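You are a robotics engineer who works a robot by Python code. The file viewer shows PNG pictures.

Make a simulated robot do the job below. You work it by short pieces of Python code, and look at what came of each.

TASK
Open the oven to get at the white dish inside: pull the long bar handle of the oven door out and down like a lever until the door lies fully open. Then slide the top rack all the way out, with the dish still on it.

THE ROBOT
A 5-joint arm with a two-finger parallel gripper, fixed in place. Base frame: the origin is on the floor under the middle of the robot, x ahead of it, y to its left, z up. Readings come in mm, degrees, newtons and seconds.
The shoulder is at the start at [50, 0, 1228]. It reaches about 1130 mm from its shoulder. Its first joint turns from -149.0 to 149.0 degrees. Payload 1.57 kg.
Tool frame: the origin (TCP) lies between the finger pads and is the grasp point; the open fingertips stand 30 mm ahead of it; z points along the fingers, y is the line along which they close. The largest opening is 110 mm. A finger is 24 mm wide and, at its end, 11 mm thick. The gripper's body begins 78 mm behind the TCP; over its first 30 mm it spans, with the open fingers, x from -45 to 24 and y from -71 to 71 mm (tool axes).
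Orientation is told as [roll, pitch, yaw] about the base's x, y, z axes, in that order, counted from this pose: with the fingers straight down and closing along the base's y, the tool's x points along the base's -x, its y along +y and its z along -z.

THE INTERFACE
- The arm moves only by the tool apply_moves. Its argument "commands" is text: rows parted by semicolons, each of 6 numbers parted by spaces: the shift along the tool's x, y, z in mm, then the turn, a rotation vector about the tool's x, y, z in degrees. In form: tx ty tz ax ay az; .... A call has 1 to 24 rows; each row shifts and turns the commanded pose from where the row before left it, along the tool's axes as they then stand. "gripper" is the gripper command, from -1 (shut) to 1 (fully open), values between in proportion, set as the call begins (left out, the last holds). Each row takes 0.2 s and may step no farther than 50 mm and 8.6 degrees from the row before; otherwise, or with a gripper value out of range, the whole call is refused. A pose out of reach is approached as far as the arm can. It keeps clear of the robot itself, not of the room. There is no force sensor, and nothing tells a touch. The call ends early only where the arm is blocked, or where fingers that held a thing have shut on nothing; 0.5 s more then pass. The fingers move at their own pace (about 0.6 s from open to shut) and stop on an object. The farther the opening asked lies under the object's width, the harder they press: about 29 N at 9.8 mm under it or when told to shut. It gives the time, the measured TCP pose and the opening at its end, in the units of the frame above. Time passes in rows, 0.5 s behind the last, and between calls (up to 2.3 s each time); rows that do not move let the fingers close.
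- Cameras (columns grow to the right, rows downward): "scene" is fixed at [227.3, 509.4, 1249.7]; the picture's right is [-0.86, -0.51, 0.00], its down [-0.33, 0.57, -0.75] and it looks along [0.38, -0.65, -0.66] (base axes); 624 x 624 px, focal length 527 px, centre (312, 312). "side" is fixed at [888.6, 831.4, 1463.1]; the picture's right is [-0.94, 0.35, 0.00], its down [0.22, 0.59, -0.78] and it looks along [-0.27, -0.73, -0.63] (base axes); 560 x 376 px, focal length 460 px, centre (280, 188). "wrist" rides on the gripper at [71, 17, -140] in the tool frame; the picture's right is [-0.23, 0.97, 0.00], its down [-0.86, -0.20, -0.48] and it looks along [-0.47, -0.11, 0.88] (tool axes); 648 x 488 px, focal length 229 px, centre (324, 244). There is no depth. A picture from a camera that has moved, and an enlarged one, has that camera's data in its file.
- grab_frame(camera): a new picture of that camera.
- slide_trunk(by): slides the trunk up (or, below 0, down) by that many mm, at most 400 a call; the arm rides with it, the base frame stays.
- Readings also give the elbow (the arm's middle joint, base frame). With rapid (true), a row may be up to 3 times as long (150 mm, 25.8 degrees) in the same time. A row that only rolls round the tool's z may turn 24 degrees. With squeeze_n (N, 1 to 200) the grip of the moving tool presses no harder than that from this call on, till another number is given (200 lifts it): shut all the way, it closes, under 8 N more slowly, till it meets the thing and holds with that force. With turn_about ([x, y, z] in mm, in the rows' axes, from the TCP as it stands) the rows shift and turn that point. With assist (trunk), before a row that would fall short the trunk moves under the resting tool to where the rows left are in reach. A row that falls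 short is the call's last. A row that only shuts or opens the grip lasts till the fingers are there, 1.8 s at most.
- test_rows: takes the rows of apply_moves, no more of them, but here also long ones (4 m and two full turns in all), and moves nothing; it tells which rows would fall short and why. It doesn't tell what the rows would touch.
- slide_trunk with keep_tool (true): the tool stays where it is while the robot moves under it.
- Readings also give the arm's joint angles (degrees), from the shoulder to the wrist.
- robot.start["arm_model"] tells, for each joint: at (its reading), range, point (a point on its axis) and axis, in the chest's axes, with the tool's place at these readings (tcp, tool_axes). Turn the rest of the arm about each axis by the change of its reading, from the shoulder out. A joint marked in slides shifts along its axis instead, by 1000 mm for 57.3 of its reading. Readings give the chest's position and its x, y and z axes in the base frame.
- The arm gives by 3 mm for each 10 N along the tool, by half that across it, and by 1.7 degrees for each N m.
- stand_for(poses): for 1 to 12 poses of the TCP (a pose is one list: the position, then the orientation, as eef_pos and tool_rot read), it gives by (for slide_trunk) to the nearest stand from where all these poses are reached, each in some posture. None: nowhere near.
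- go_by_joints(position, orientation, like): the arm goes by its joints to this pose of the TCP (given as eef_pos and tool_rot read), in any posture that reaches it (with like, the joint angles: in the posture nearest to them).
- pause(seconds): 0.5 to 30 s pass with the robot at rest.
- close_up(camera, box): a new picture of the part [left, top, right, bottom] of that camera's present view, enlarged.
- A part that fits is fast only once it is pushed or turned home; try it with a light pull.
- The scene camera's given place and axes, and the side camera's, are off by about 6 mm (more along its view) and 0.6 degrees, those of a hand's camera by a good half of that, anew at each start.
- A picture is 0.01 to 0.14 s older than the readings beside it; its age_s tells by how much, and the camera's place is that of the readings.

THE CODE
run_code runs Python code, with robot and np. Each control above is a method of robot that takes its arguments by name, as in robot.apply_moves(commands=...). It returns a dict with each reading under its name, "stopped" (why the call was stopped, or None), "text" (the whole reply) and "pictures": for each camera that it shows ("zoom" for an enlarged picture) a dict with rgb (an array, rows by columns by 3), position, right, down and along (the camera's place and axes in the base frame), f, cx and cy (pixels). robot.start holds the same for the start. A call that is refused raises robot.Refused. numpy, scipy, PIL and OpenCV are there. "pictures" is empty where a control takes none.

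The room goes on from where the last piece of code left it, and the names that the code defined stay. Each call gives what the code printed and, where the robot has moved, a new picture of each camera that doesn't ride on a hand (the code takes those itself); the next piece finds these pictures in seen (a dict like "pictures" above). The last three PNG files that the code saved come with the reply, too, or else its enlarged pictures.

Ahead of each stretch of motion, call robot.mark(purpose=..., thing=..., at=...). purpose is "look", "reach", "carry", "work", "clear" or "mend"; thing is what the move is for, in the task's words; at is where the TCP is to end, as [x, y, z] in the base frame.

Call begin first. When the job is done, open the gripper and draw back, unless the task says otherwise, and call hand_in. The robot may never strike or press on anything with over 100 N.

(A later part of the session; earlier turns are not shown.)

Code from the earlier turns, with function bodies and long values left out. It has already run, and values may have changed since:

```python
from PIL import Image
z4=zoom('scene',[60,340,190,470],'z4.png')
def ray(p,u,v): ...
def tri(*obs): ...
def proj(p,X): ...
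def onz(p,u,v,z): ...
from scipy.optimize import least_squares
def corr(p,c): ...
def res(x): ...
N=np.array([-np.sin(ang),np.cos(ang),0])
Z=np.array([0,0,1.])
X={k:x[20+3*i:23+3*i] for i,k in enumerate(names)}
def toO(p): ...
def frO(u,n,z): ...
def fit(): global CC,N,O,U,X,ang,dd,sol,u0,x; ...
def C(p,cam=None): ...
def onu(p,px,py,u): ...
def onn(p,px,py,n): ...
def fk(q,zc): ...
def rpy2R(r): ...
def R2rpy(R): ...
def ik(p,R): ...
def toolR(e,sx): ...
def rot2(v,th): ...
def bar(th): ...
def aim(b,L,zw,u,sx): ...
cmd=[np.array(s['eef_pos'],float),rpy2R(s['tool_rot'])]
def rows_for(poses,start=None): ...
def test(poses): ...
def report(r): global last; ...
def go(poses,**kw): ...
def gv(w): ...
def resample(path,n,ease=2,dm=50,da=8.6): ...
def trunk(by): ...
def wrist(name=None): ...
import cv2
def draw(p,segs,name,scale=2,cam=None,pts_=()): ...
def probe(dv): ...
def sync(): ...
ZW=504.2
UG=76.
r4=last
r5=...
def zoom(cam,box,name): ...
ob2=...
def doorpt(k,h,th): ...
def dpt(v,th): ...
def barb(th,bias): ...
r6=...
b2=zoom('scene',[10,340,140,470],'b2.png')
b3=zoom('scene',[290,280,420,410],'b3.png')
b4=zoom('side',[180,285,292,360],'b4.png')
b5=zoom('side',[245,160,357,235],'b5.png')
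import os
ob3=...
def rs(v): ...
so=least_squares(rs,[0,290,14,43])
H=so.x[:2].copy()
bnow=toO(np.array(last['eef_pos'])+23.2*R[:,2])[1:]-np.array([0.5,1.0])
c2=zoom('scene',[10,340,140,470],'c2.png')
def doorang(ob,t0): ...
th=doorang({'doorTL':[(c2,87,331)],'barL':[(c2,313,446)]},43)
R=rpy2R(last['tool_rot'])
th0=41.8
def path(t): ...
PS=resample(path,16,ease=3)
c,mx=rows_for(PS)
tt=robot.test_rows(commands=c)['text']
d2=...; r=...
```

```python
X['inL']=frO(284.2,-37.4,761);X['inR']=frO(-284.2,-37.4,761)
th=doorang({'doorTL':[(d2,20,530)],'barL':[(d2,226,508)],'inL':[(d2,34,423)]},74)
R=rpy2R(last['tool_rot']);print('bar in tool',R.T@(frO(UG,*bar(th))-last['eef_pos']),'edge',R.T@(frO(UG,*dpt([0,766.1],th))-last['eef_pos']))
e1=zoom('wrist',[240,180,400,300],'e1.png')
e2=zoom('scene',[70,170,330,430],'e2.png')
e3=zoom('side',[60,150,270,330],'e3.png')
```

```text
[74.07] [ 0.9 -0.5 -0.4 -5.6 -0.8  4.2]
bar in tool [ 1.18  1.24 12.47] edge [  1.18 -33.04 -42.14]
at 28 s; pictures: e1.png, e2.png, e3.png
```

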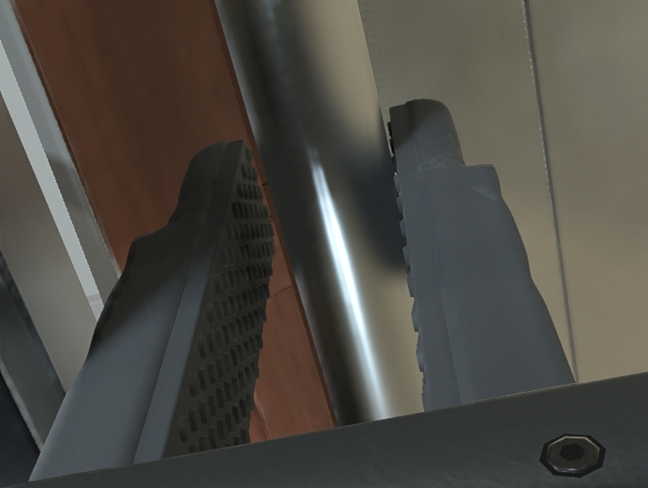

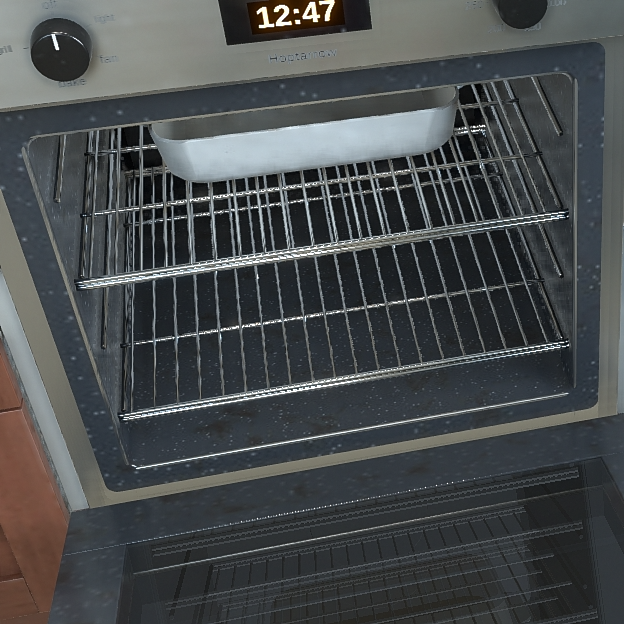

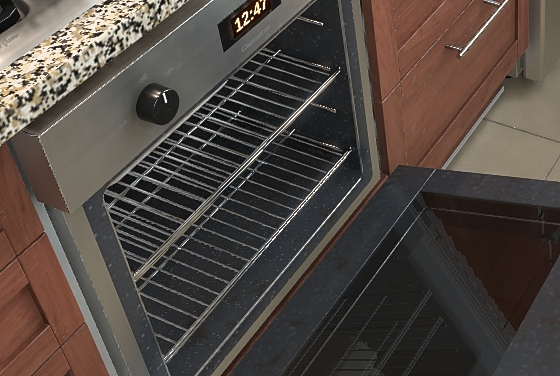

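```python
ZC=ZW+0.5
print(probe(10*Z),probe(-10*Z))
def place(pt,yt,zt,zw,u):
    # tool point (y=yt,z=zt) is put at pt=(n,z)
    L=238+zt;e=np.degrees(np.arcsin((zw-pt[1])/np.hypot(L,yt))+np.arctan2(-yt,L));R=toolR(e,-1)
    return frO(u,*pt)-yt*R[:,1]-zt*R[:,2],R,e
e0=cmd[1].T@(frO(UG,*dpt([0,766.1],74))-cmd[0]);print(e0)
def path(t):
    th=74+16.5*t
    return place(dpt([0,766.1],th),np.interp(th,[74,76.5,90.5],[e0[1],-29.5,-26]),np.interp(th,[74,76,78.5,90.5],[e0[2],-27,-14,24]),ZC,UG)[:2]
for t in np.linspace(0,1,12):
    p,R=path(t);print(round(74+16.5*t,1),R.T@(frO(UG,*bar(74+16.5*t))-p),ik(p,R))
PS=resample(path,11,ease=3)
c,mx=rows_for(PS);tt=robot.test_rows(commands=c)['text'];print(mx,tt)
if 'every row' in tt:
    robot.mark(purpose='work',thing='oven door, until it lies fully open',at=[round(float(v),1) for v in PS[-1][0]])
    r=go(PS);print(r['chest position'],r['chest axes'])
    w9=wrist('w9.png');r9=last
    f1=zoom('scene',[70,494,200,624],'f1.png')
    f2=zoom('scene',[310,450,440,580],'f2.png')
```

```text
(11.0, 0.0) (8.0, 0.0)
[  0.   -34.43 -41.51]
74.0 [-0.  0. 13.] (array([-41.25,   0.  ,   0.  ,   2.  , -54.23, -87.11,  -2.08]), np.float64(504.50000000000006))
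75.5 [-0.    0.55 25.33] (array([-42.13,   0.  ,   0.  ,   1.98, -53.25, -87.85,  -1.61]), np.float64(504.50000000000006))
77.0 [-0.   -0.38 35.78] (array([-42.72,   0.  ,   0.  ,   1.96, -51.72, -88.36,  -1.3 ]), np.float64(504.5))
78.5 [-0.   -3.67 45.29] (array([-43.14,   0.  ,   0.  ,   1.96, -49.63, -88.72,  -1.09]), np.float64(504.49999999999994))
80.0 [ 0.   -7.67 51.72] (array([-43.08,   0.  ,   0.  ,   1.96, -46.96, -88.73,  -1.19]), np.float64(504.50000000000006))
81.5 [ -0.   -11.8   57.84] (array([-42.91,   0.  ,   0.  ,   1.96, -44.27, -88.67,  -1.36]), np.float64(504.49999999999994))
83.0 [ -0.   -16.04  63.63] (array([-42.63,   0.  ,   0.  ,   1.97, -41.56, -88.55,  -1.64]), np.float64(504.49999999999994))
84.5 [  0.   -20.4   69.08] (array([-42.22,   0.  ,   0.  ,   1.98, -38.8 , -88.37,  -2.03]), np.float64(504.5))
86.0 [ -0.   -24.85  74.18] (array([-41.67,   0.  ,   0.  ,   1.99, -35.99, -88.15,  -2.54]), np.float64(504.49999999999994))
87.5 [  0.   -29.41  78.92] (array([-40.99,   0.  ,   0.  ,   2.01, -33.09, -87.91,  -3.21]), np.float64(504.50000000000006))
89.0 [ -0.   -34.06  83.26] (array([-40.15,   0.  ,   0.  ,   2.05, -30.07, -87.66,  -4.04]), np.float64(504.50000000000006))
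90.5 [  0.   -38.83  87.18] (array([-39.13,   0.  ,   0.  ,   2.1 , -26.91, -87.42,  -5.07]), np.float64(504.50000000000006))
[np.float64(16.36649614284213), np.float64(3.3916495037668155)] every row is in reach
stopped None t 30.3 pos [558.3, 274.0, 294.2] O [ 75.84 501.25 294.2 ] grip 26.7 q [-39.0, 0.0, 0.0, 2.1, -26.9, -87.5, -5.3] chest 506.2
  err(tool axes) [ 0.16 -1.22 -1.07] rot [-0.03  0.14 -0.16]
[-0.3, 0.4, 506.2] [[1.0, 0.0, 0.0], [0.0, 1.0, 0.0], [0.0, 0.0, 1.0]]
at 30 s; pictures: scene, side, w9.png, f1.png, f2.png
```

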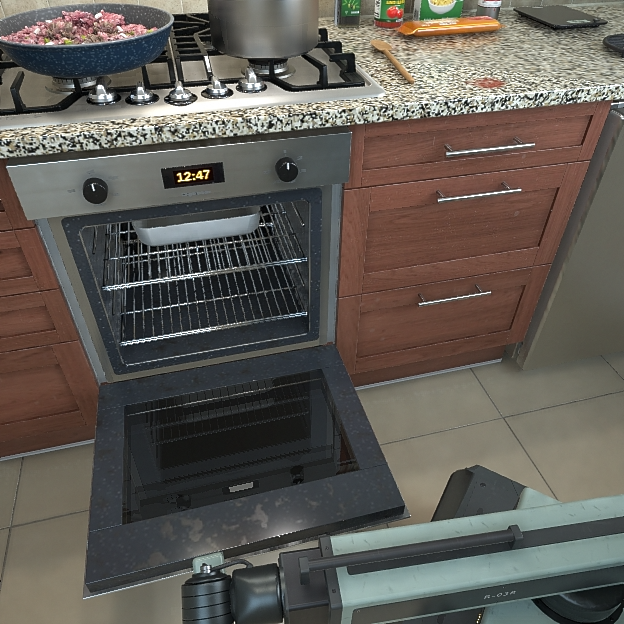

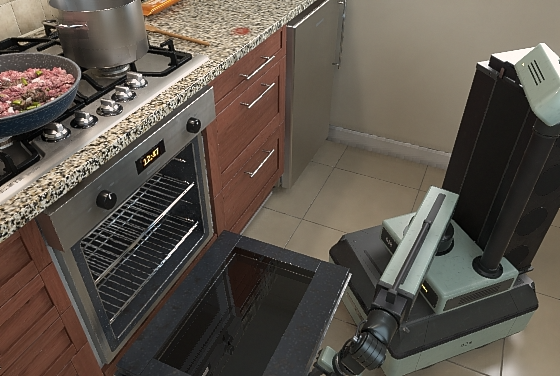

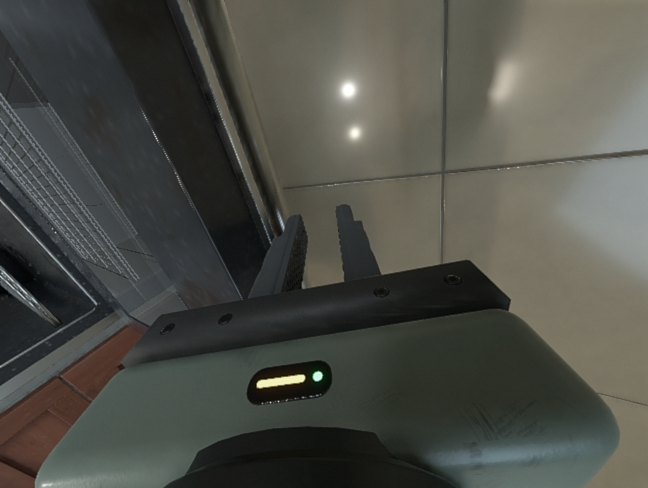

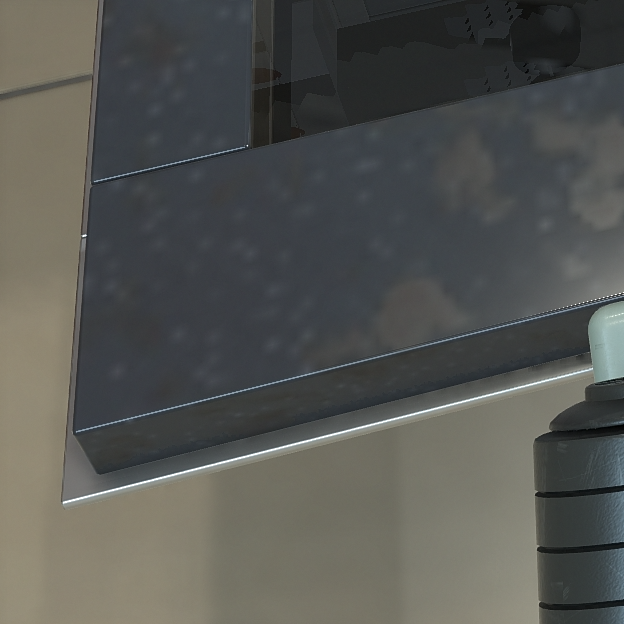

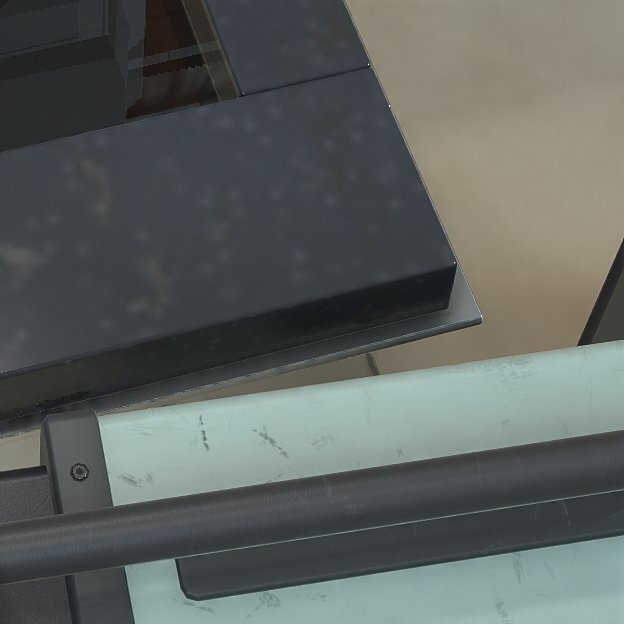

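```python
th=doorang({'doorTL':[(f1,64,508)],'inL':[(f1,75,433)],'doorTR':[(f2,482,324)],'inR':[(f2,456,262)]},88)
R=rpy2R(last['tool_rot']);print('edge',R.T@(frO(UG,*dpt([0,766.1],th))-last['eef_pos']))
g1=zoom('scene',[90,210,194,314],'g1.png')
g2=zoom('scene',[215,190,319,294],'g2.png')
g3=zoom('side',[70,235,164,298],'g3.png')
g4=zoom('side',[125,160,219,223],'g4.png')
Image.fromarray(np.vstack([g3['rgb'],g4['rgb']])).save('g34.png');os.remove('g3.png');os.remove('g4.png')
```

```text
[87.67] [ 0.1 -3.6 -2.1 -0.5 -2.6 -1.  -0.9  4.6]
edge [ -0.07 -35.51   4.26]
at 30 s; pictures: g1.png, g2.png, g34.png
```

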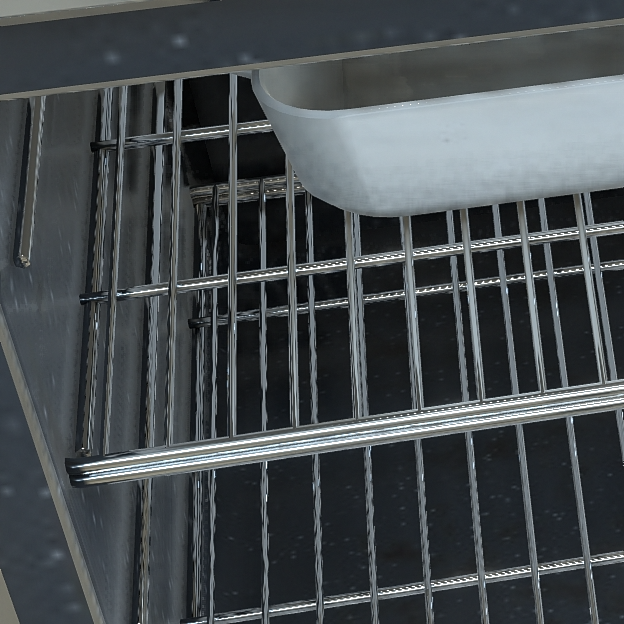

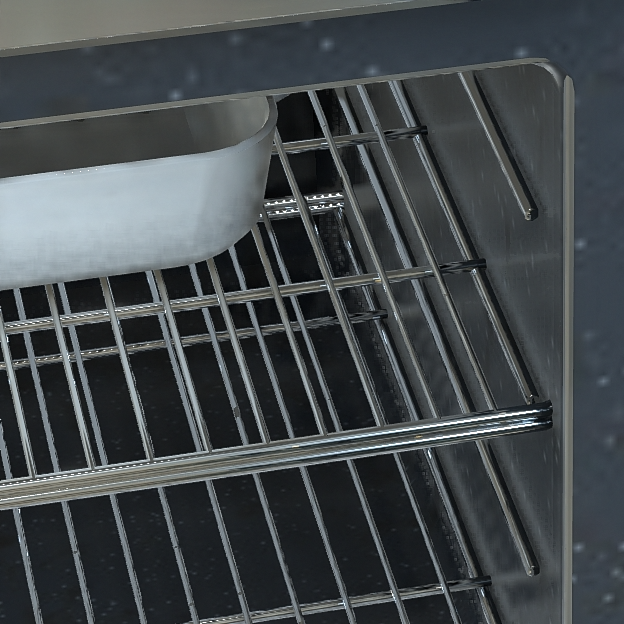

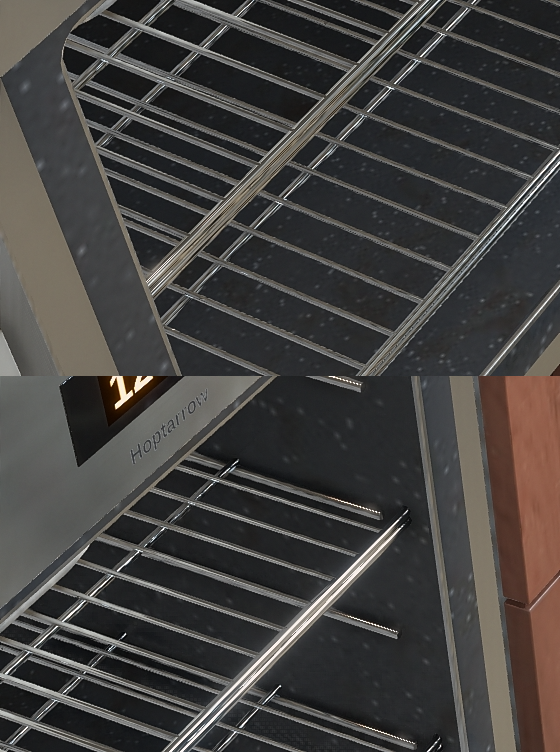

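```python
def T(*o):
    x_,e=tri(*[(C(p),a,b) for p,a,b in o]);return toO(x_),e
print('front R top',T((g2,551,403),(g4,407,133)))
print('front R mid',T((g2,551,414),(g4,407,141)))
print('front R bot',T((g2,552,426),(g4,409,148)))
print('cross R',T((g2,485,263),(g4,237,86)))
print('rail R',T((g2,533,400),(g4,380,140)))
print('rail2 R',T((g2,533,571),(g4,397,259)))
rr=T((g2,551,414),(g4,407,141))[0]
print('L',onn(C(g1),68,473,rr[1]),onz(C(g1),68,473,rr[2]) is None, toO(onz(C(g1),68,473,rr[2])))
for q in[(107,453),(168,444),(231,435),(295,427),(357,418),(419,409),(481,399),(543,390),(604,381)]: print('wire',toO(onz(C(g1),*q,rr[2])))
for q in[(30,476),(88,468),(148,460),(206,451),(265,442),(322,433),(379,425),(436,417),(493,409)]: print('wire',toO(onz(C(g2),*q,rr[2])))
for p,q in[(g1,(400,217)),(g1,(620,189)),(g2,(170,269)),(g1,(305,190)),(g2,(250,232))]: print('dish base',toO(onz(C(p),*q,rr[2]+2)))
print('cavity top',onn(C(g2),500,63,-45),onn(C(g1),100,88,-45))
print('lower rack',T((e2,568,343),(g4,437,366)))
```

```text
front R top (array([-225.55,  -59.53,  562.75]), [0.7, 0.7])
front R mid (array([-225.75,  -60.46,  556.92]), [0.7, 0.7])
front R bot (array([-226.09,  -60.04,  551.79]), [0.5, 0.5])
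cross R (array([-224.98, -168.75,  558.83]), [0.1, 0.1])
rail R (array([-222.41,  -75.48,  554.4 ]), [0.2, 0.2])
rail2 R (array([-221.93,  -75.89,  470.41]), [0.1, 0.1])
L [227.4  -60.46 558.04] False [227.74 -61.99 556.92]
wire [214.65 -70.64 556.92]
wire [193.49 -70.74 556.92]
wire [171.48 -70.66 556.92]
wire [148.96 -69.87 556.92]
wire [126.99 -69.88 556.92]
wire [104.86 -69.88 556.92]
wire [ 82.53 -70.51 556.92]
wire [ 60.07 -70.52 556.92]
wire [ 37.8  -70.62 556.92]
wire [-27.31 -70.29 556.92]
wire [-49.04 -70.04 556.92]
wire [-71.64 -69.59 556.92]
wire [-93.77 -69.97 556.92]
wire [-116.43  -70.25  556.92]
wire [-138.52  -70.72  556.92]
wire [-160.64  -70.55  556.92]
wire [-182.92  -70.38  556.92]
wire [-205.34  -70.21  556.92]
dish base [ 107.26 -196.88  558.92]
dish base [  21.33 -195.86  558.92]
dish base [ -99.56 -195.77  558.92]
dish base [ 143.44 -225.86  558.92]
dish base [-135.97 -215.64  558.92]
cavity top [-204.58  -45.    719.63] [176.98 -45.   718.69]
lower rack (array([-225.25,  -61.81,  392.27]), [0.2, 0.2])
at 30 s; pictures: none, as the robot has not moved
```

```python
from scipy.interpolate import CubicSpline,PchipInterpolator
cmd[0]=cmd[0]+[0,0,1.5]
ZC=505.5;UR=49.
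tip0=toO(cmd[0]+30*cmd[1][:,2]);print(tip0)
K=np.array([tip0[1:],(510,303),(510,360),(481,416),(400,470),(280,499),(130,ZC),(-10,ZC)])
sK=np.r_[0,np.cumsum(np.linalg.norm(np.diff(K,axis=0),axis=1))];sp=PchipInterpolator(sK/sK[-1],K)
def path(t): return aim(sp(t),268,ZC,UG+(UR-UG)*t,-1)[:2]
PS=resample(path,19,ease=3)
for p,R in PS: print(toO(p+30*R[:,2]-31*R[:,1])[1:],toO(p+30*R[:,2]+31*R[:,1])[1:],ik(p,R)[0])
c,mx=rows_for(PS);tt=robot.test_rows(commands=c)['text'];print(mx,tt,dpt([0,766],87.7),dpt([-38,761],87.7))
if 'every row' in tt:
    robot.mark(purpose='reach',thing='top rack',at=[round(float(v),1) for v in frO(UR,-71,557.5)])
    r=go(PS,gripper=gv(42))
    wa=wrist();ra=last
    if not r['stopped']:
        r=trunk(round(557.5-r['eef_pos'][2]))
        wb=wrist();rb=last
        draw(wa,[(frO(-225,-61,557.5),frO(225,-61,557.5))],'wa.png')
        draw(wb,[(frO(-225,-61,557.5),frO(225,-61,557.5))],'wb.png')
```

```text
[ 76.   488.21 267.47]
[466.01 287.85] [519.9  257.21] [-40.71   0.     0.     2.01 -29.56 -87.97  -3.57]
[476.73 301.15] [528.04 266.33] [-43.54   0.     0.     1.9  -34.15 -89.29  -1.05]
[486.59 323.46] [533.41 282.81] [-46.95   0.     0.     1.87 -40.95 -91.4    1.61]
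[489.62 352.71] [530.38 305.98] [-49.67   0.     0.     1.9  -48.8  -93.66   3.2 ]
[493.05 384.89] [526.95 332.98] [-51.99   0.     0.     1.97 -56.64 -96.     3.94]
[486.04 419.38] [512.45 363.28] [-52.76   0.     0.     1.94 -64.57 -97.18   3.4 ]
[462.52 455.48] [480.94 396.28] [-51.33   0.     0.     1.74 -72.61 -96.22   1.94]
[426.7  484.98] [438.48 424.11] [-48.03   0.     0.     1.48 -79.02 -93.15   0.61]
[385.84 504.62] [393.16 443.05] [-43.81   0.     0.     1.32 -83.21 -89.    -0.12]
[342.83 518.56] [346.97 456.69] [-39.24   0.     0.     1.36 -86.16 -84.43  -0.37]
[298.48 527.86] [300.48 465.89] [-34.54   0.     0.     1.61 -88.13 -79.72  -0.34]
[252.96 531.89] [254.02 469.9 ] [-29.85   0.     0.     2.08 -88.98 -75.03  -0.26]
[207.2  534.55] [207.65 472.55] [-25.31   0.     0.     2.76 -89.56 -70.49  -0.15]
[161.28 536.16] [161.36 474.16] [-20.98   0.     0.     3.64 -89.92 -66.16  -0.03]
[115.2 536.5] [115.2 474.5] [-16.89   0.     0.     4.7  -90.   -62.07  -0.  ]
[ 69.07 536.5 ] [ 69.07 474.5 ] [-13.06   0.     0.     5.92 -90.   -58.24  -0.  ]
[ 29.54 536.5 ] [ 29.54 474.5 ] [ -9.99   0.     0.     7.09 -90.   -55.17  -0.  ]
[  3.18 536.5 ] [  3.18 474.5 ] [ -8.06   0.     0.     7.93 -90.   -53.24  -0.  ]
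[-10.  536.5] [-10.  474.5] [ -7.12   0.     0.     8.36 -90.   -52.3   -0.  ]
[np.float64(46.16225856907175), np.float64(7.940228059445705)] every row is in reach [467.59 306.25] [461.07 344.02]
stopped None t 34.6 pos [877.5, -88.7, 505.2] O [ 46.62  18.98 505.2 ] grip 41.7 q [-6.9, 0.0, 0.0, 8.3, -89.6, -52.1, -0.3] chest 506.2
  err(tool axes) [2.38 0.3  1.02] rot [-0.3  -0.08 -0.  ]
stopped None t 35.8 pos [878.9, -87.4, 555.1] O [ 48.53  18.91 555.1 ] grip 41.7 q [-6.9, 0.0, 0.0, 8.3, -89.6, -52.1, -0.3] chest 556.1
  err(tool axes) [0.47 2.4  1.09] rot [-0.3  -0.08 -0.  ]
[-53.0, 917.0]
at 36 s; pictures: scene, side, wa.png, wb.png
```

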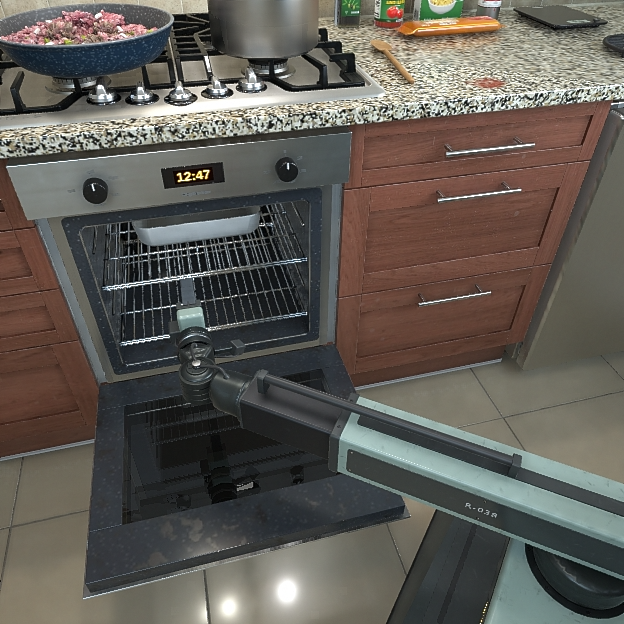

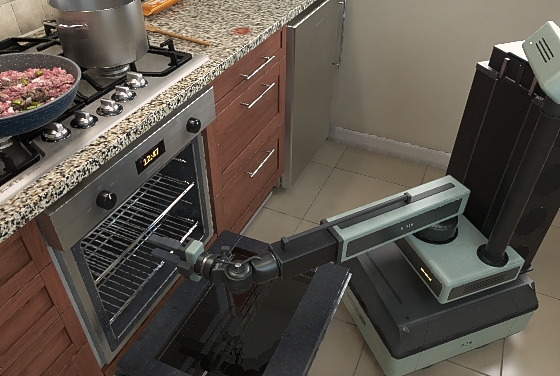

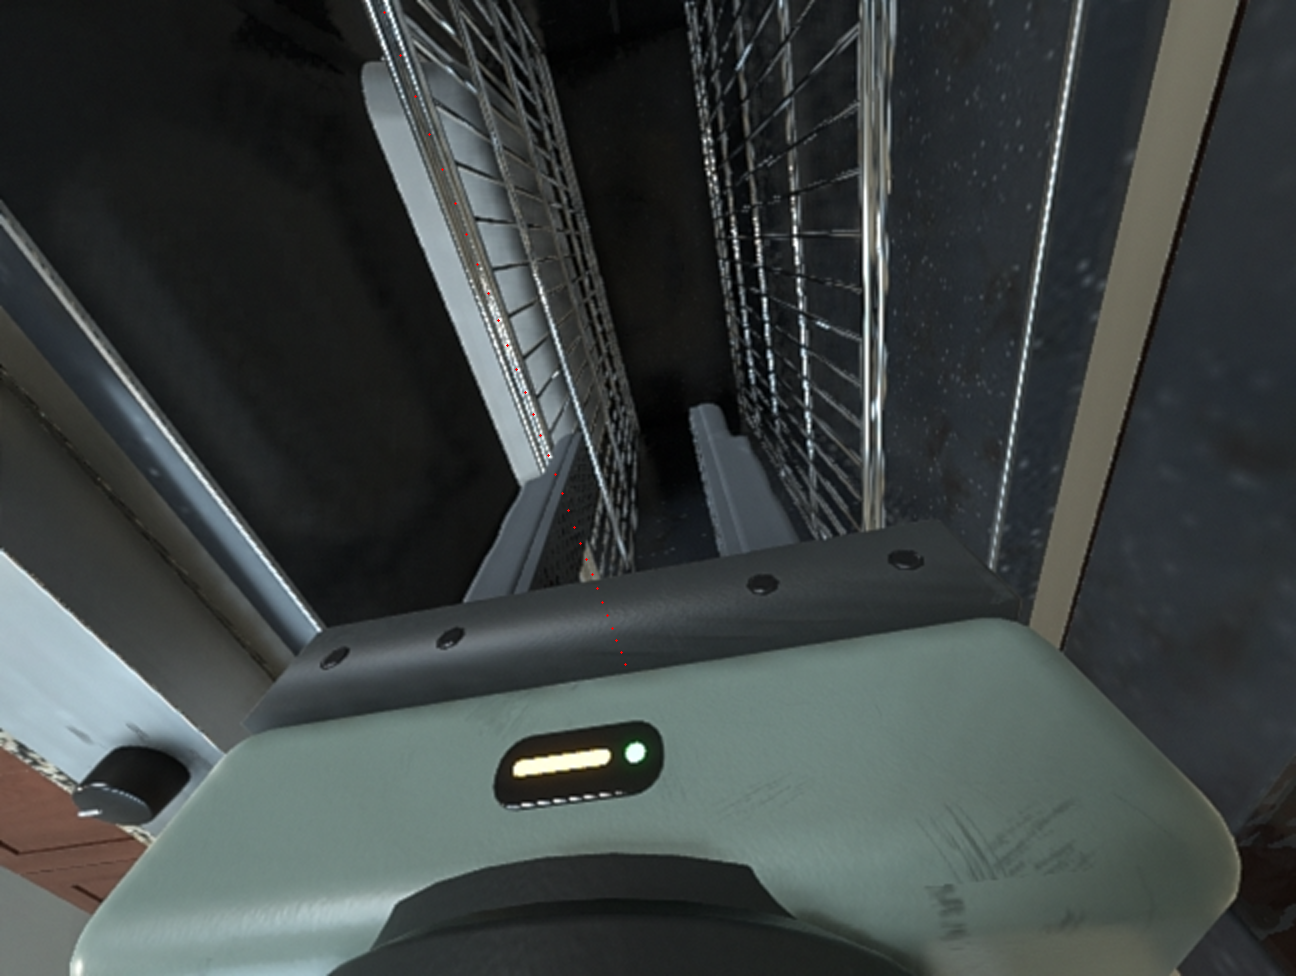

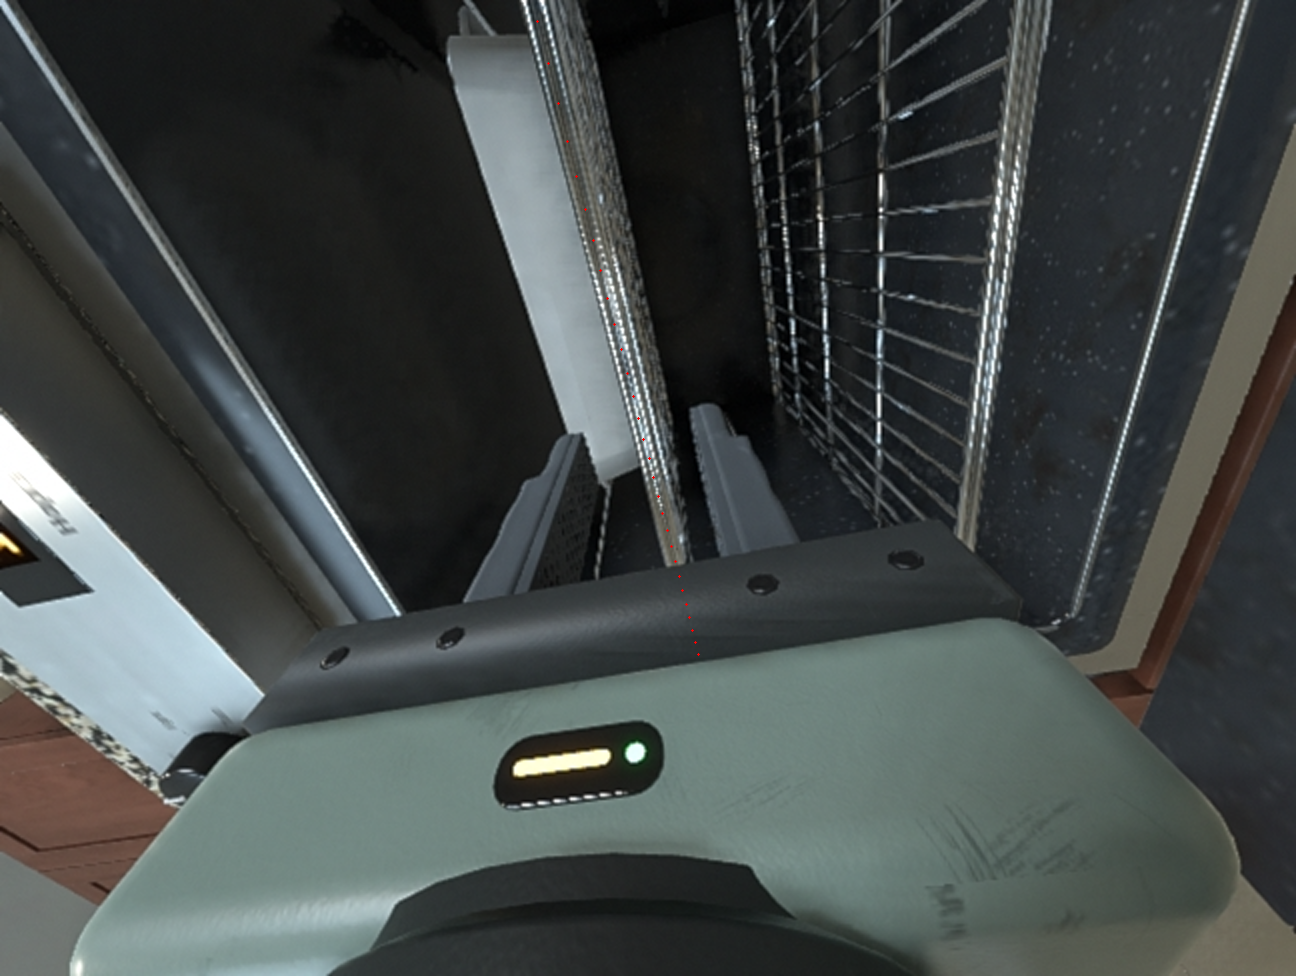

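```python
sync();print(probe(10*Z),probe(-10*Z))
ZC=556.3;ZR=556.3
def rackpose(n): return aim(np.array([n,ZR]),238,ZC,UR,-1)[:2]
def line(n0,n1,k,ease=2): return resample(lambda t:rackpose(n0+(n1-n0)*t),k,ease=ease)
r=go(line(19,-80,6))
if not r['stopped']:
    r=go([tuple(cmd)],gripper=-1,squeeze_n=18);print(r['chest position'],r['chest axes'])
    wc=wrist('wc.png');rc=last
    h0=zoom('scene',[130,220,260,350],'h0.png')
    if 5<r['grip_width']<22:
        robot.mark(purpose='work',thing='top rack, slid all the way out',at=[round(float(v),1) for v in rackpose(200)[0]])
        r=go(line(-80,130,13,ease=3));print(r['chest position'],r['chest axes'])
        wd=wrist('wd.png');rd=last
```

```text
wrist z 556.3461593918779
(10.0, 0.0) (9.0, 0.0)
stopped None t 37.8 pos [949.9, -157.8, 557.1] O [ 49.27 -81.07 557.1 ] grip 41.7 q [-0.8, 0.0, 0.0, 12.1, -90.2, -46.0, 0.1] chest 556.0
  err(tool axes) [-0.27 -0.8   1.07] rot [0.2  0.12 0.1 ]
stopped None t 39.6 pos [948.4, -157.6, 558.4] O [ 48.35 -79.87 558.4 ] grip 12.0 q [-0.8, 0.0, 0.0, 12.2, -90.2, -46.0, 0.2] chest 556.1
  err(tool axes) [ 0.65 -2.1  -0.13] rot [ 0.2   0.02 -0.  ]
[-0.5, -0.3, 556.1] [[1.0, 0.0, 0.0004], [0.0, 1.0, -0.0001], [-0.0004, 0.0001, 1.0]]
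stopped None t 42.6 pos [799.2, -8.0, 558.5] O [ 47.96 131.41 558.5 ] grip 12.0 q [-15.4, 0.0, 0.0, 4.9, -90.0, -60.7, -0.1] chest 556.5
  err(tool axes) [ 1.04 -2.2  -1.41] rot [-0.    0.12 -0.  ]
[-0.2, 1.2, 556.5] [[1.0, 0.0, 0.0015], [0.0, 1.0, -0.0001], [-0.0015, 0.0001, 1.0]]
at 43 s; pictures: scene, side, wc.png, h0.png, wd.png
```

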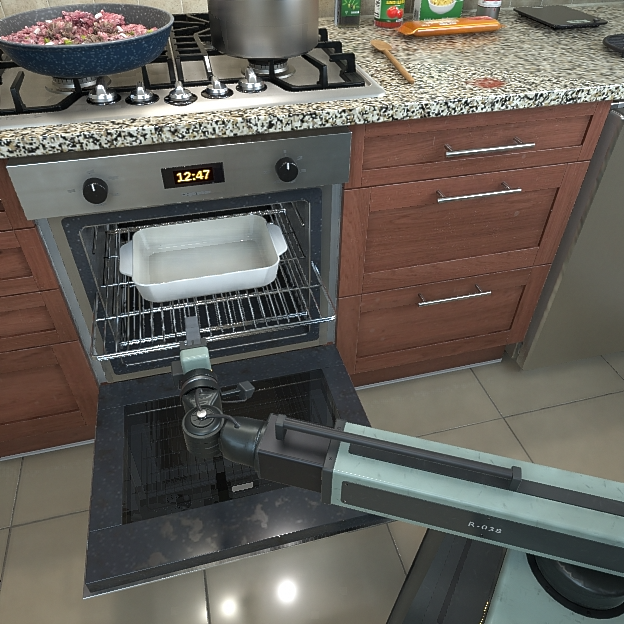

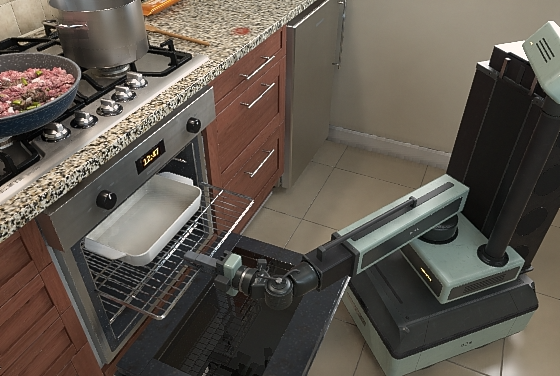

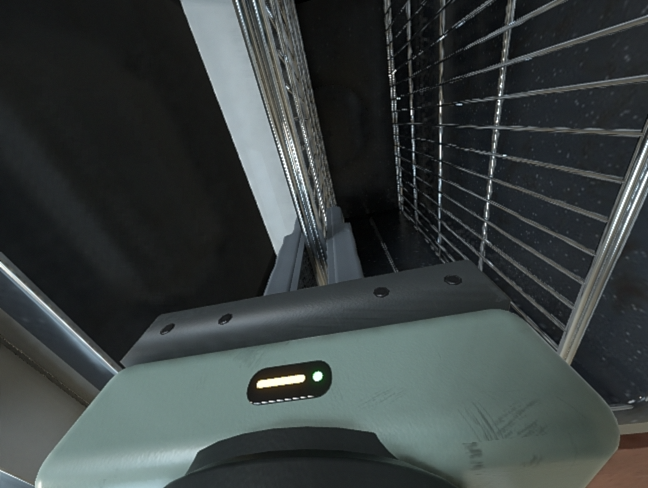

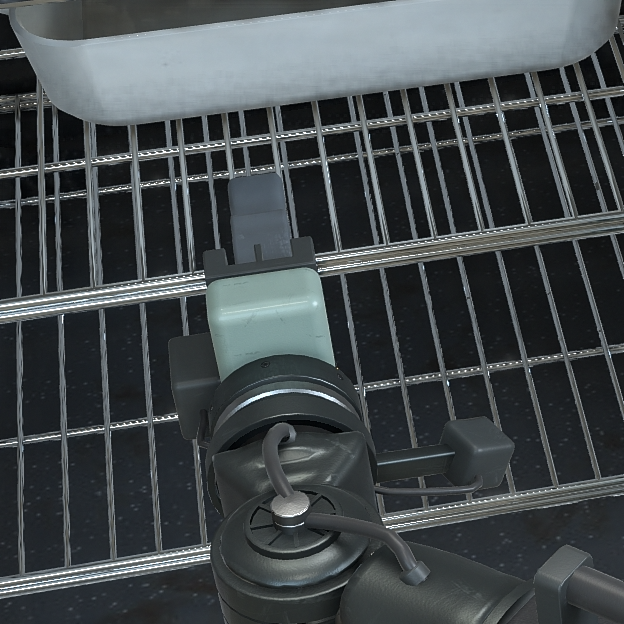

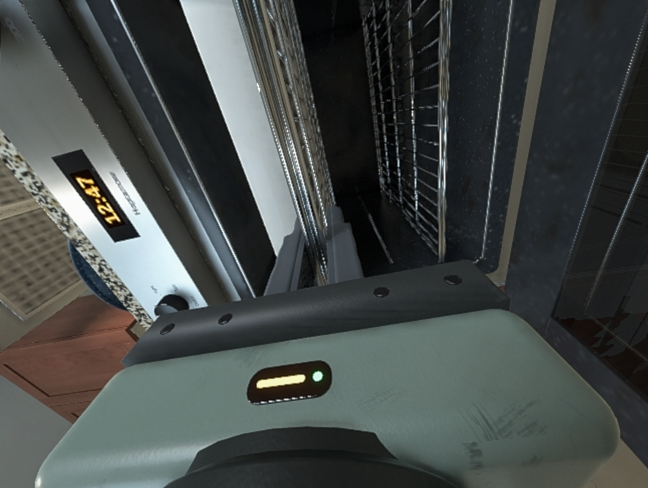

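```python
i1=zoom('scene',[75,280,179,384],'i1.png')
i2=zoom('scene',[220,195,350,325],'i2.png')
print(proj(C(i1),frO(227.5,150,557.5)),proj(C(i2),frO(-225.7,150,557.5)))
for k in range(5): print(k,proj(C(i2),frO(-225.7,150-108.3*k,558)))
```

```text
[127.95 465.91] [537.14 589.5 ]
0 [537.17 588.61]
1 [470.9  434.04]
2 [413.24 299.58]
3 [362.62 181.52]
4 [317.83  77.05]
at 43 s; pictures: i1.png, i2.png
```

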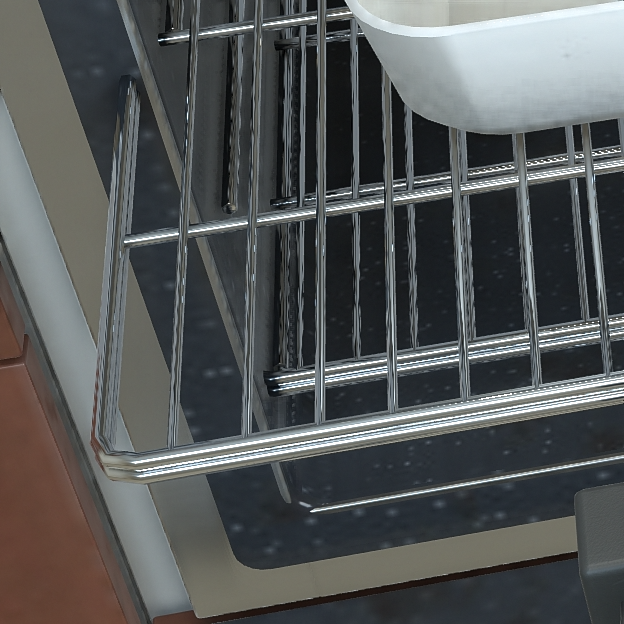

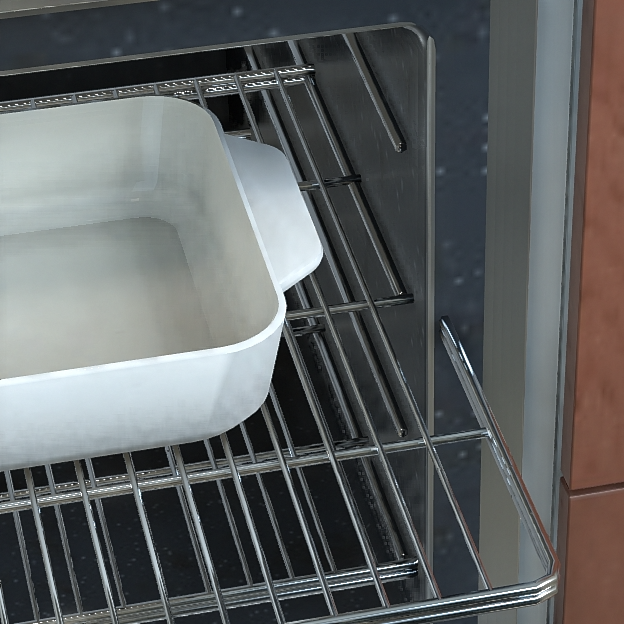

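```python
ZR=558.2;ncur=130
for k in range(3):
    r=go(line(ncur,ncur+42,4,ease=1));ncur+=42;print(r['chest position'],r['chest axes'])
    lag=ncur-toO(r['eef_pos'])[1]
    if r['stopped'] or lag>1.5 or r['grip_width']<8: break
we=wrist('we.png')
j1=zoom('scene',[60,230,360,530],'j1.png')
j2=zoom('scene',[70,320,174,424],'j2.png')
for n_ in range(190,300,20): print(n_,proj(C(j2),frO(227.5,n_,557.5)))
```

```text
stopped None t 43.9 pos [771.0, 21.3, 557.9] O [ 48.6  172.07 557.9 ] grip 12.0 q [-18.9, 0.0, 0.0, 3.7, -90.2, -64.3, 0.1] chest 556.4
  err(tool axes) [ 0.4   0.3  -0.08] rot [-0.26  0.22 -0.1 ]
[0.3, 1.1, 556.4] [[1.0, 0.0, 0.0005], [0.0, 1.0, 0.0], [-0.0005, 0.0, 1.0]]
stopped stopped in row 4: the arm was blocked; the commanded pose is now the measured one t 45.2 pos [758.4, 31.0, 558.1] O [ 46.5  187.84 558.1 ] grip 12.0 q [-20.4, 0.0, 0.0, 3.3, -90.5, -65.8, 0.2] chest 557.6
  err(tool axes) [ 2.5   0.31 26.16] rot [-0.16  0.32 -0.1 ]
clock: 45.2
eef_pos: [758.4, 31.0, 558.1]
tool_rot: [-90.3, 0.1, 44.5]
grip_width: 12.0
joint angles: [-20.4, 0.0, 0.0, 3.3, -90.5, -65.8, 0.2]
elbow: [498.8, 165.6, 556.4]
joints allow a turn about the tool's z of: [170.0, -170.0]
trunk travel left (down, up): [-52.0, 918.0]
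chest position: [0.1, 0.2, 557.6]
chest axes: [[1.0, 0.0, -0.0005], [0.0, 1.0, 0.0], [0.0005, 0.0, 1.0]]
stopped in row 4: the arm was blocked; the commanded pose is now the measured one
[0.1, 0.2, 557.6] [[1.0, 0.0, -0.0005], [0.0, 1.0, 0.0], [0.0005, 0.0, 1.0]]
190 [151.08 319.32]
210 [147.49 368.23]
230 [143.78 418.7 ]
250 [139.95 470.81]
270 [135.99 524.64]
290 [131.9  580.27]
at 45 s; pictures: scene, side, we.png, j1.png, j2.png
```

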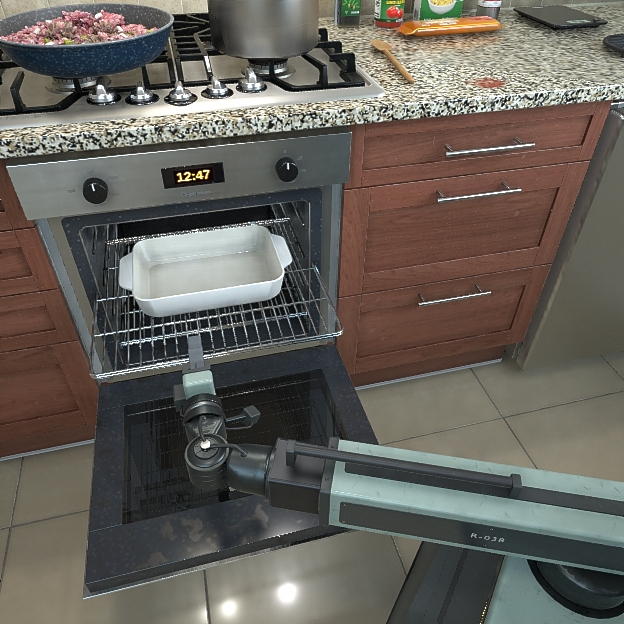

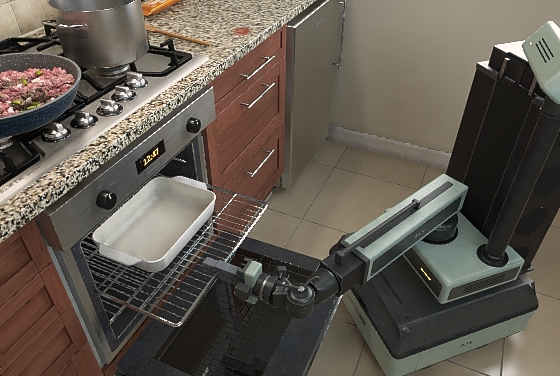

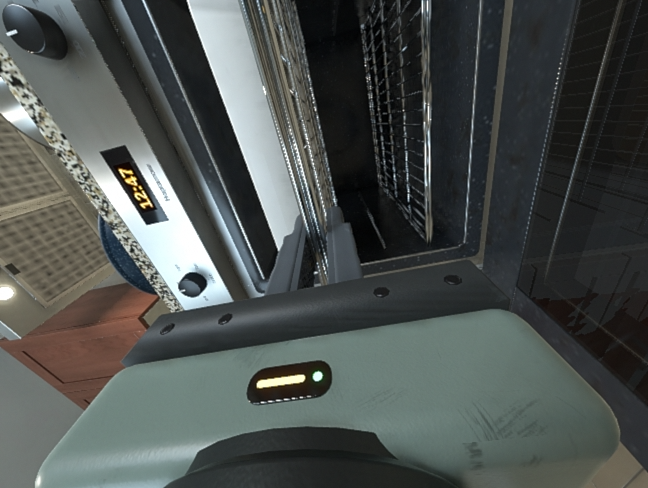

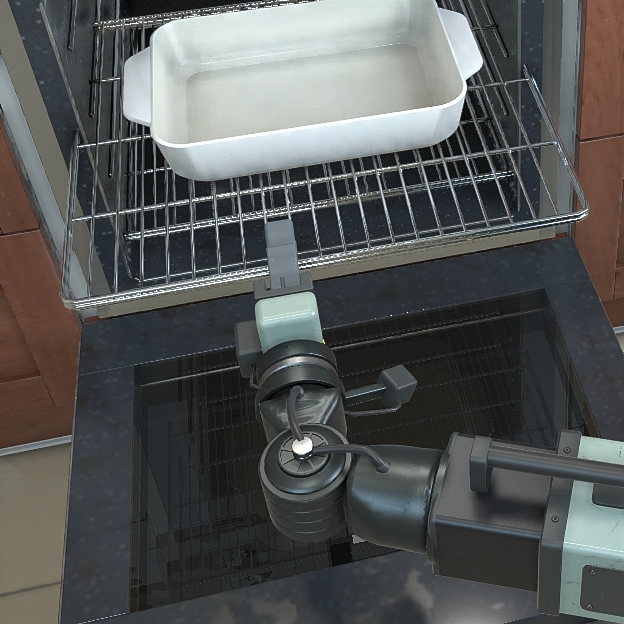

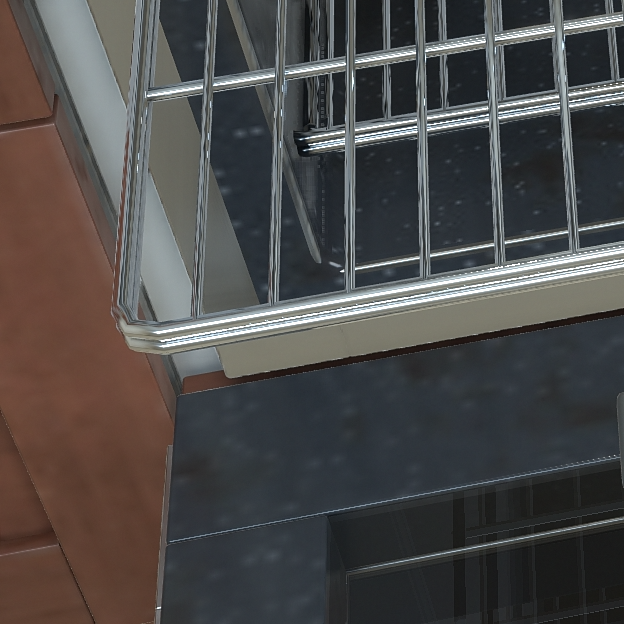

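```python
sync();print(probe(10*Z),probe(-10*Z))
r=go([(cmd[0]+N*d,cmd[1]) for d in(3,6,9)]);print(r['chest position'],r['chest axes'])
j3=zoom('scene',[70,320,174,424],'j3.png')
def shift(a,b,box):
    A=cv2.cvtColor(a['rgb'],cv2.COLOR_RGB2GRAY);B=cv2.cvtColor(b['rgb'],cv2.COLOR_RGB2GRAY)
    m=cv2.matchTemplate(B,A[box[1]:box[3],box[0]:box[2]],cv2.TM_CCOEFF_NORMED);_,v,_,l=cv2.minMaxLoc(m);return l[0]-box[0],l[1]-box[1],round(v,2)
print(shift(j2,j3,(330,240,600,315)))
```

```text
wrist z 556.8538425061311
(10.0, 0.0) (9.0, 0.0)
stopped None t 46.0 pos [756.1, 33.6, 558.6] O [ 46.7 191.3 558.6] grip 12.0 q [-20.7, 0.0, 0.0, 3.3, -90.6, -66.4, 0.3] chest 557.7
  err(tool axes) [-0.23 -0.47  5.54] rot [0.2 0.2 0.2]
[0.5, 0.0, 557.7] [[1.0, 0.0, -0.0012], [0.0, 1.0, 0.0004], [0.0012, -0.0004, 1.0]]
(0, 4, 0.86)
at 46 s; pictures: scene, side, j3.png
```

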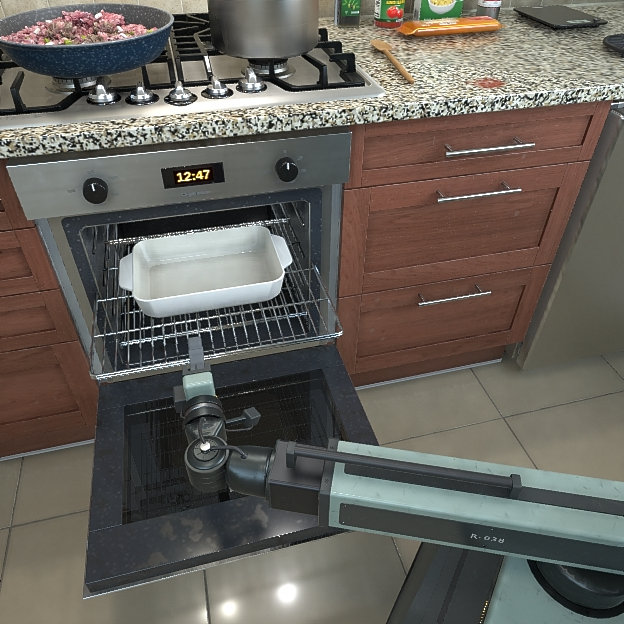

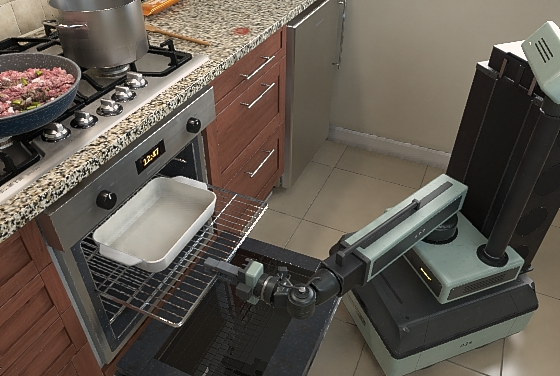

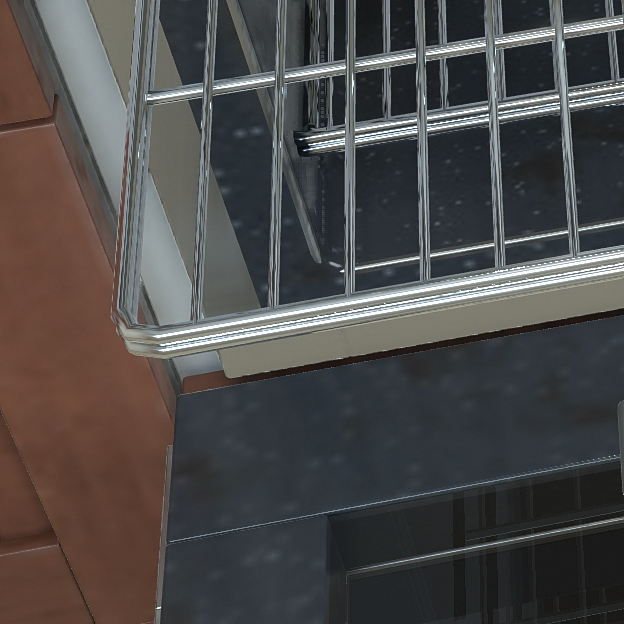

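```python
end=cmd[0]+N*125
robot.mark(purpose='clear',thing='top rack',at=[round(float(v),1) for v in end])
r=go([(cmd[0]+N*d,cmd[1]) for d in(0,0,4,22,52,86,112,125)],gripper=1,squeeze_n=200)
j4=zoom('scene',[70,320,174,424],'j4.png');print('rack shift px',shift(j3,j4,(330,240,600,315)))
k1=zoom('scene',[70,494,200,624],'k1.png');print('door shift px',shift(f1,k1,(40,400,200,530)))
k2=zoom('side',[290,240,384,303],'k2.png')
k3=zoom('scene',[20,130,380,490],'k3.png')
wf=wrist('wf.png')
for t in(86,88,90): print(t,proj(C(k2),doorpt('inR',H,t)),proj(C(k2),doorpt('doorTR',H,t)))
```

```text
stopped None t 49.5 pos [660.8, 125.2, 559.2] O [ 43.67 323.45 559.2 ] grip 109.3 q [-33.5, 0.0, 0.0, 0.8, -90.3, -78.9, 0.1] chest 557.7
  err(tool axes) [ 2.85 -1.1  -1.59] rot [0.1 0.  0. ]
rack shift px (0, 0, 1.0)
door shift px (0, 0, 1.0)
86 [355.3  151.78] [369.26 186.78]
88 [355.81 173.4 ] [367.34 207.26]
90 [355.29 194.47] [364.43 227.15]
at 50 s; pictures: scene, side, k2.png, k3.png, wf.png
```

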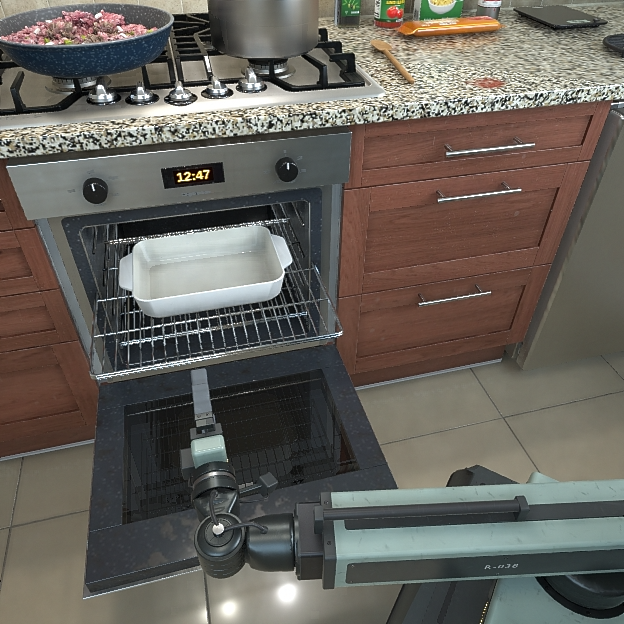

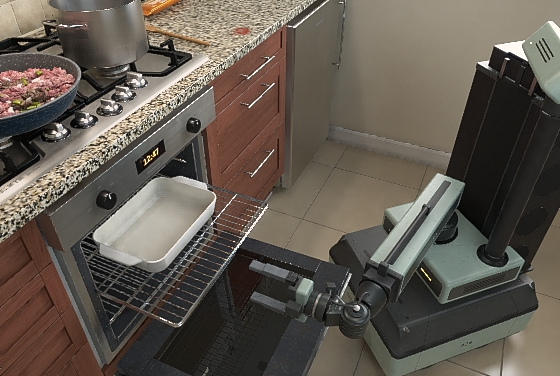

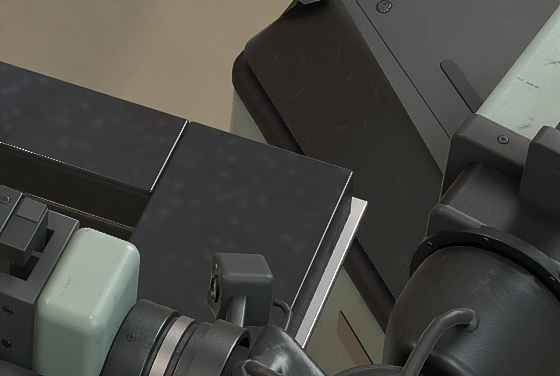

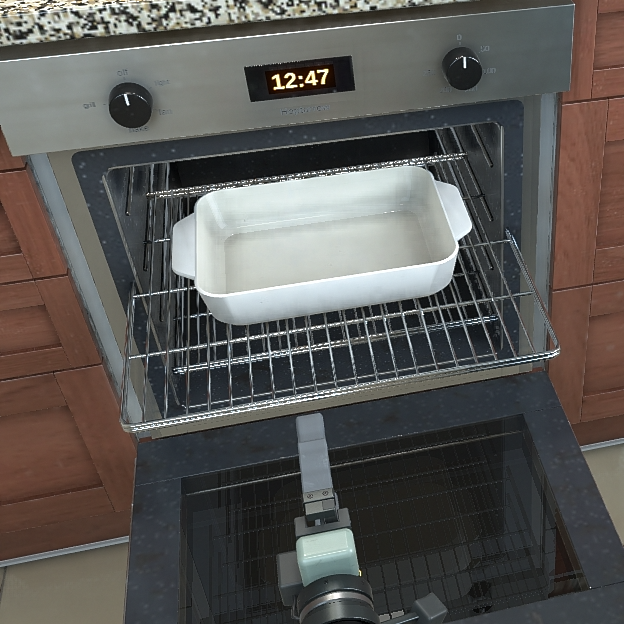

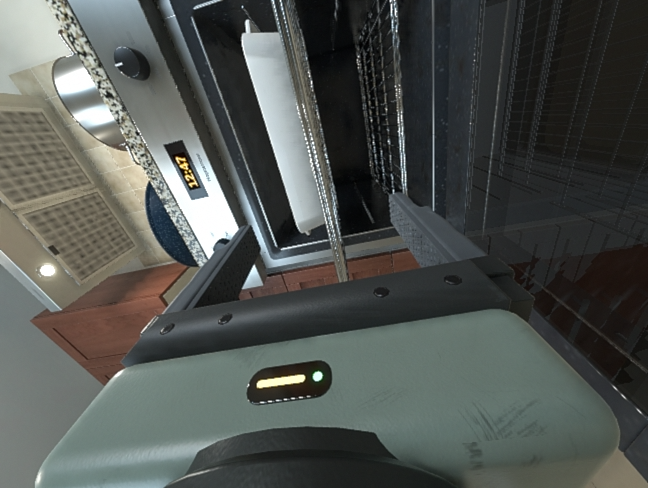

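Request:
hand_in()

```text
Handed in.
```

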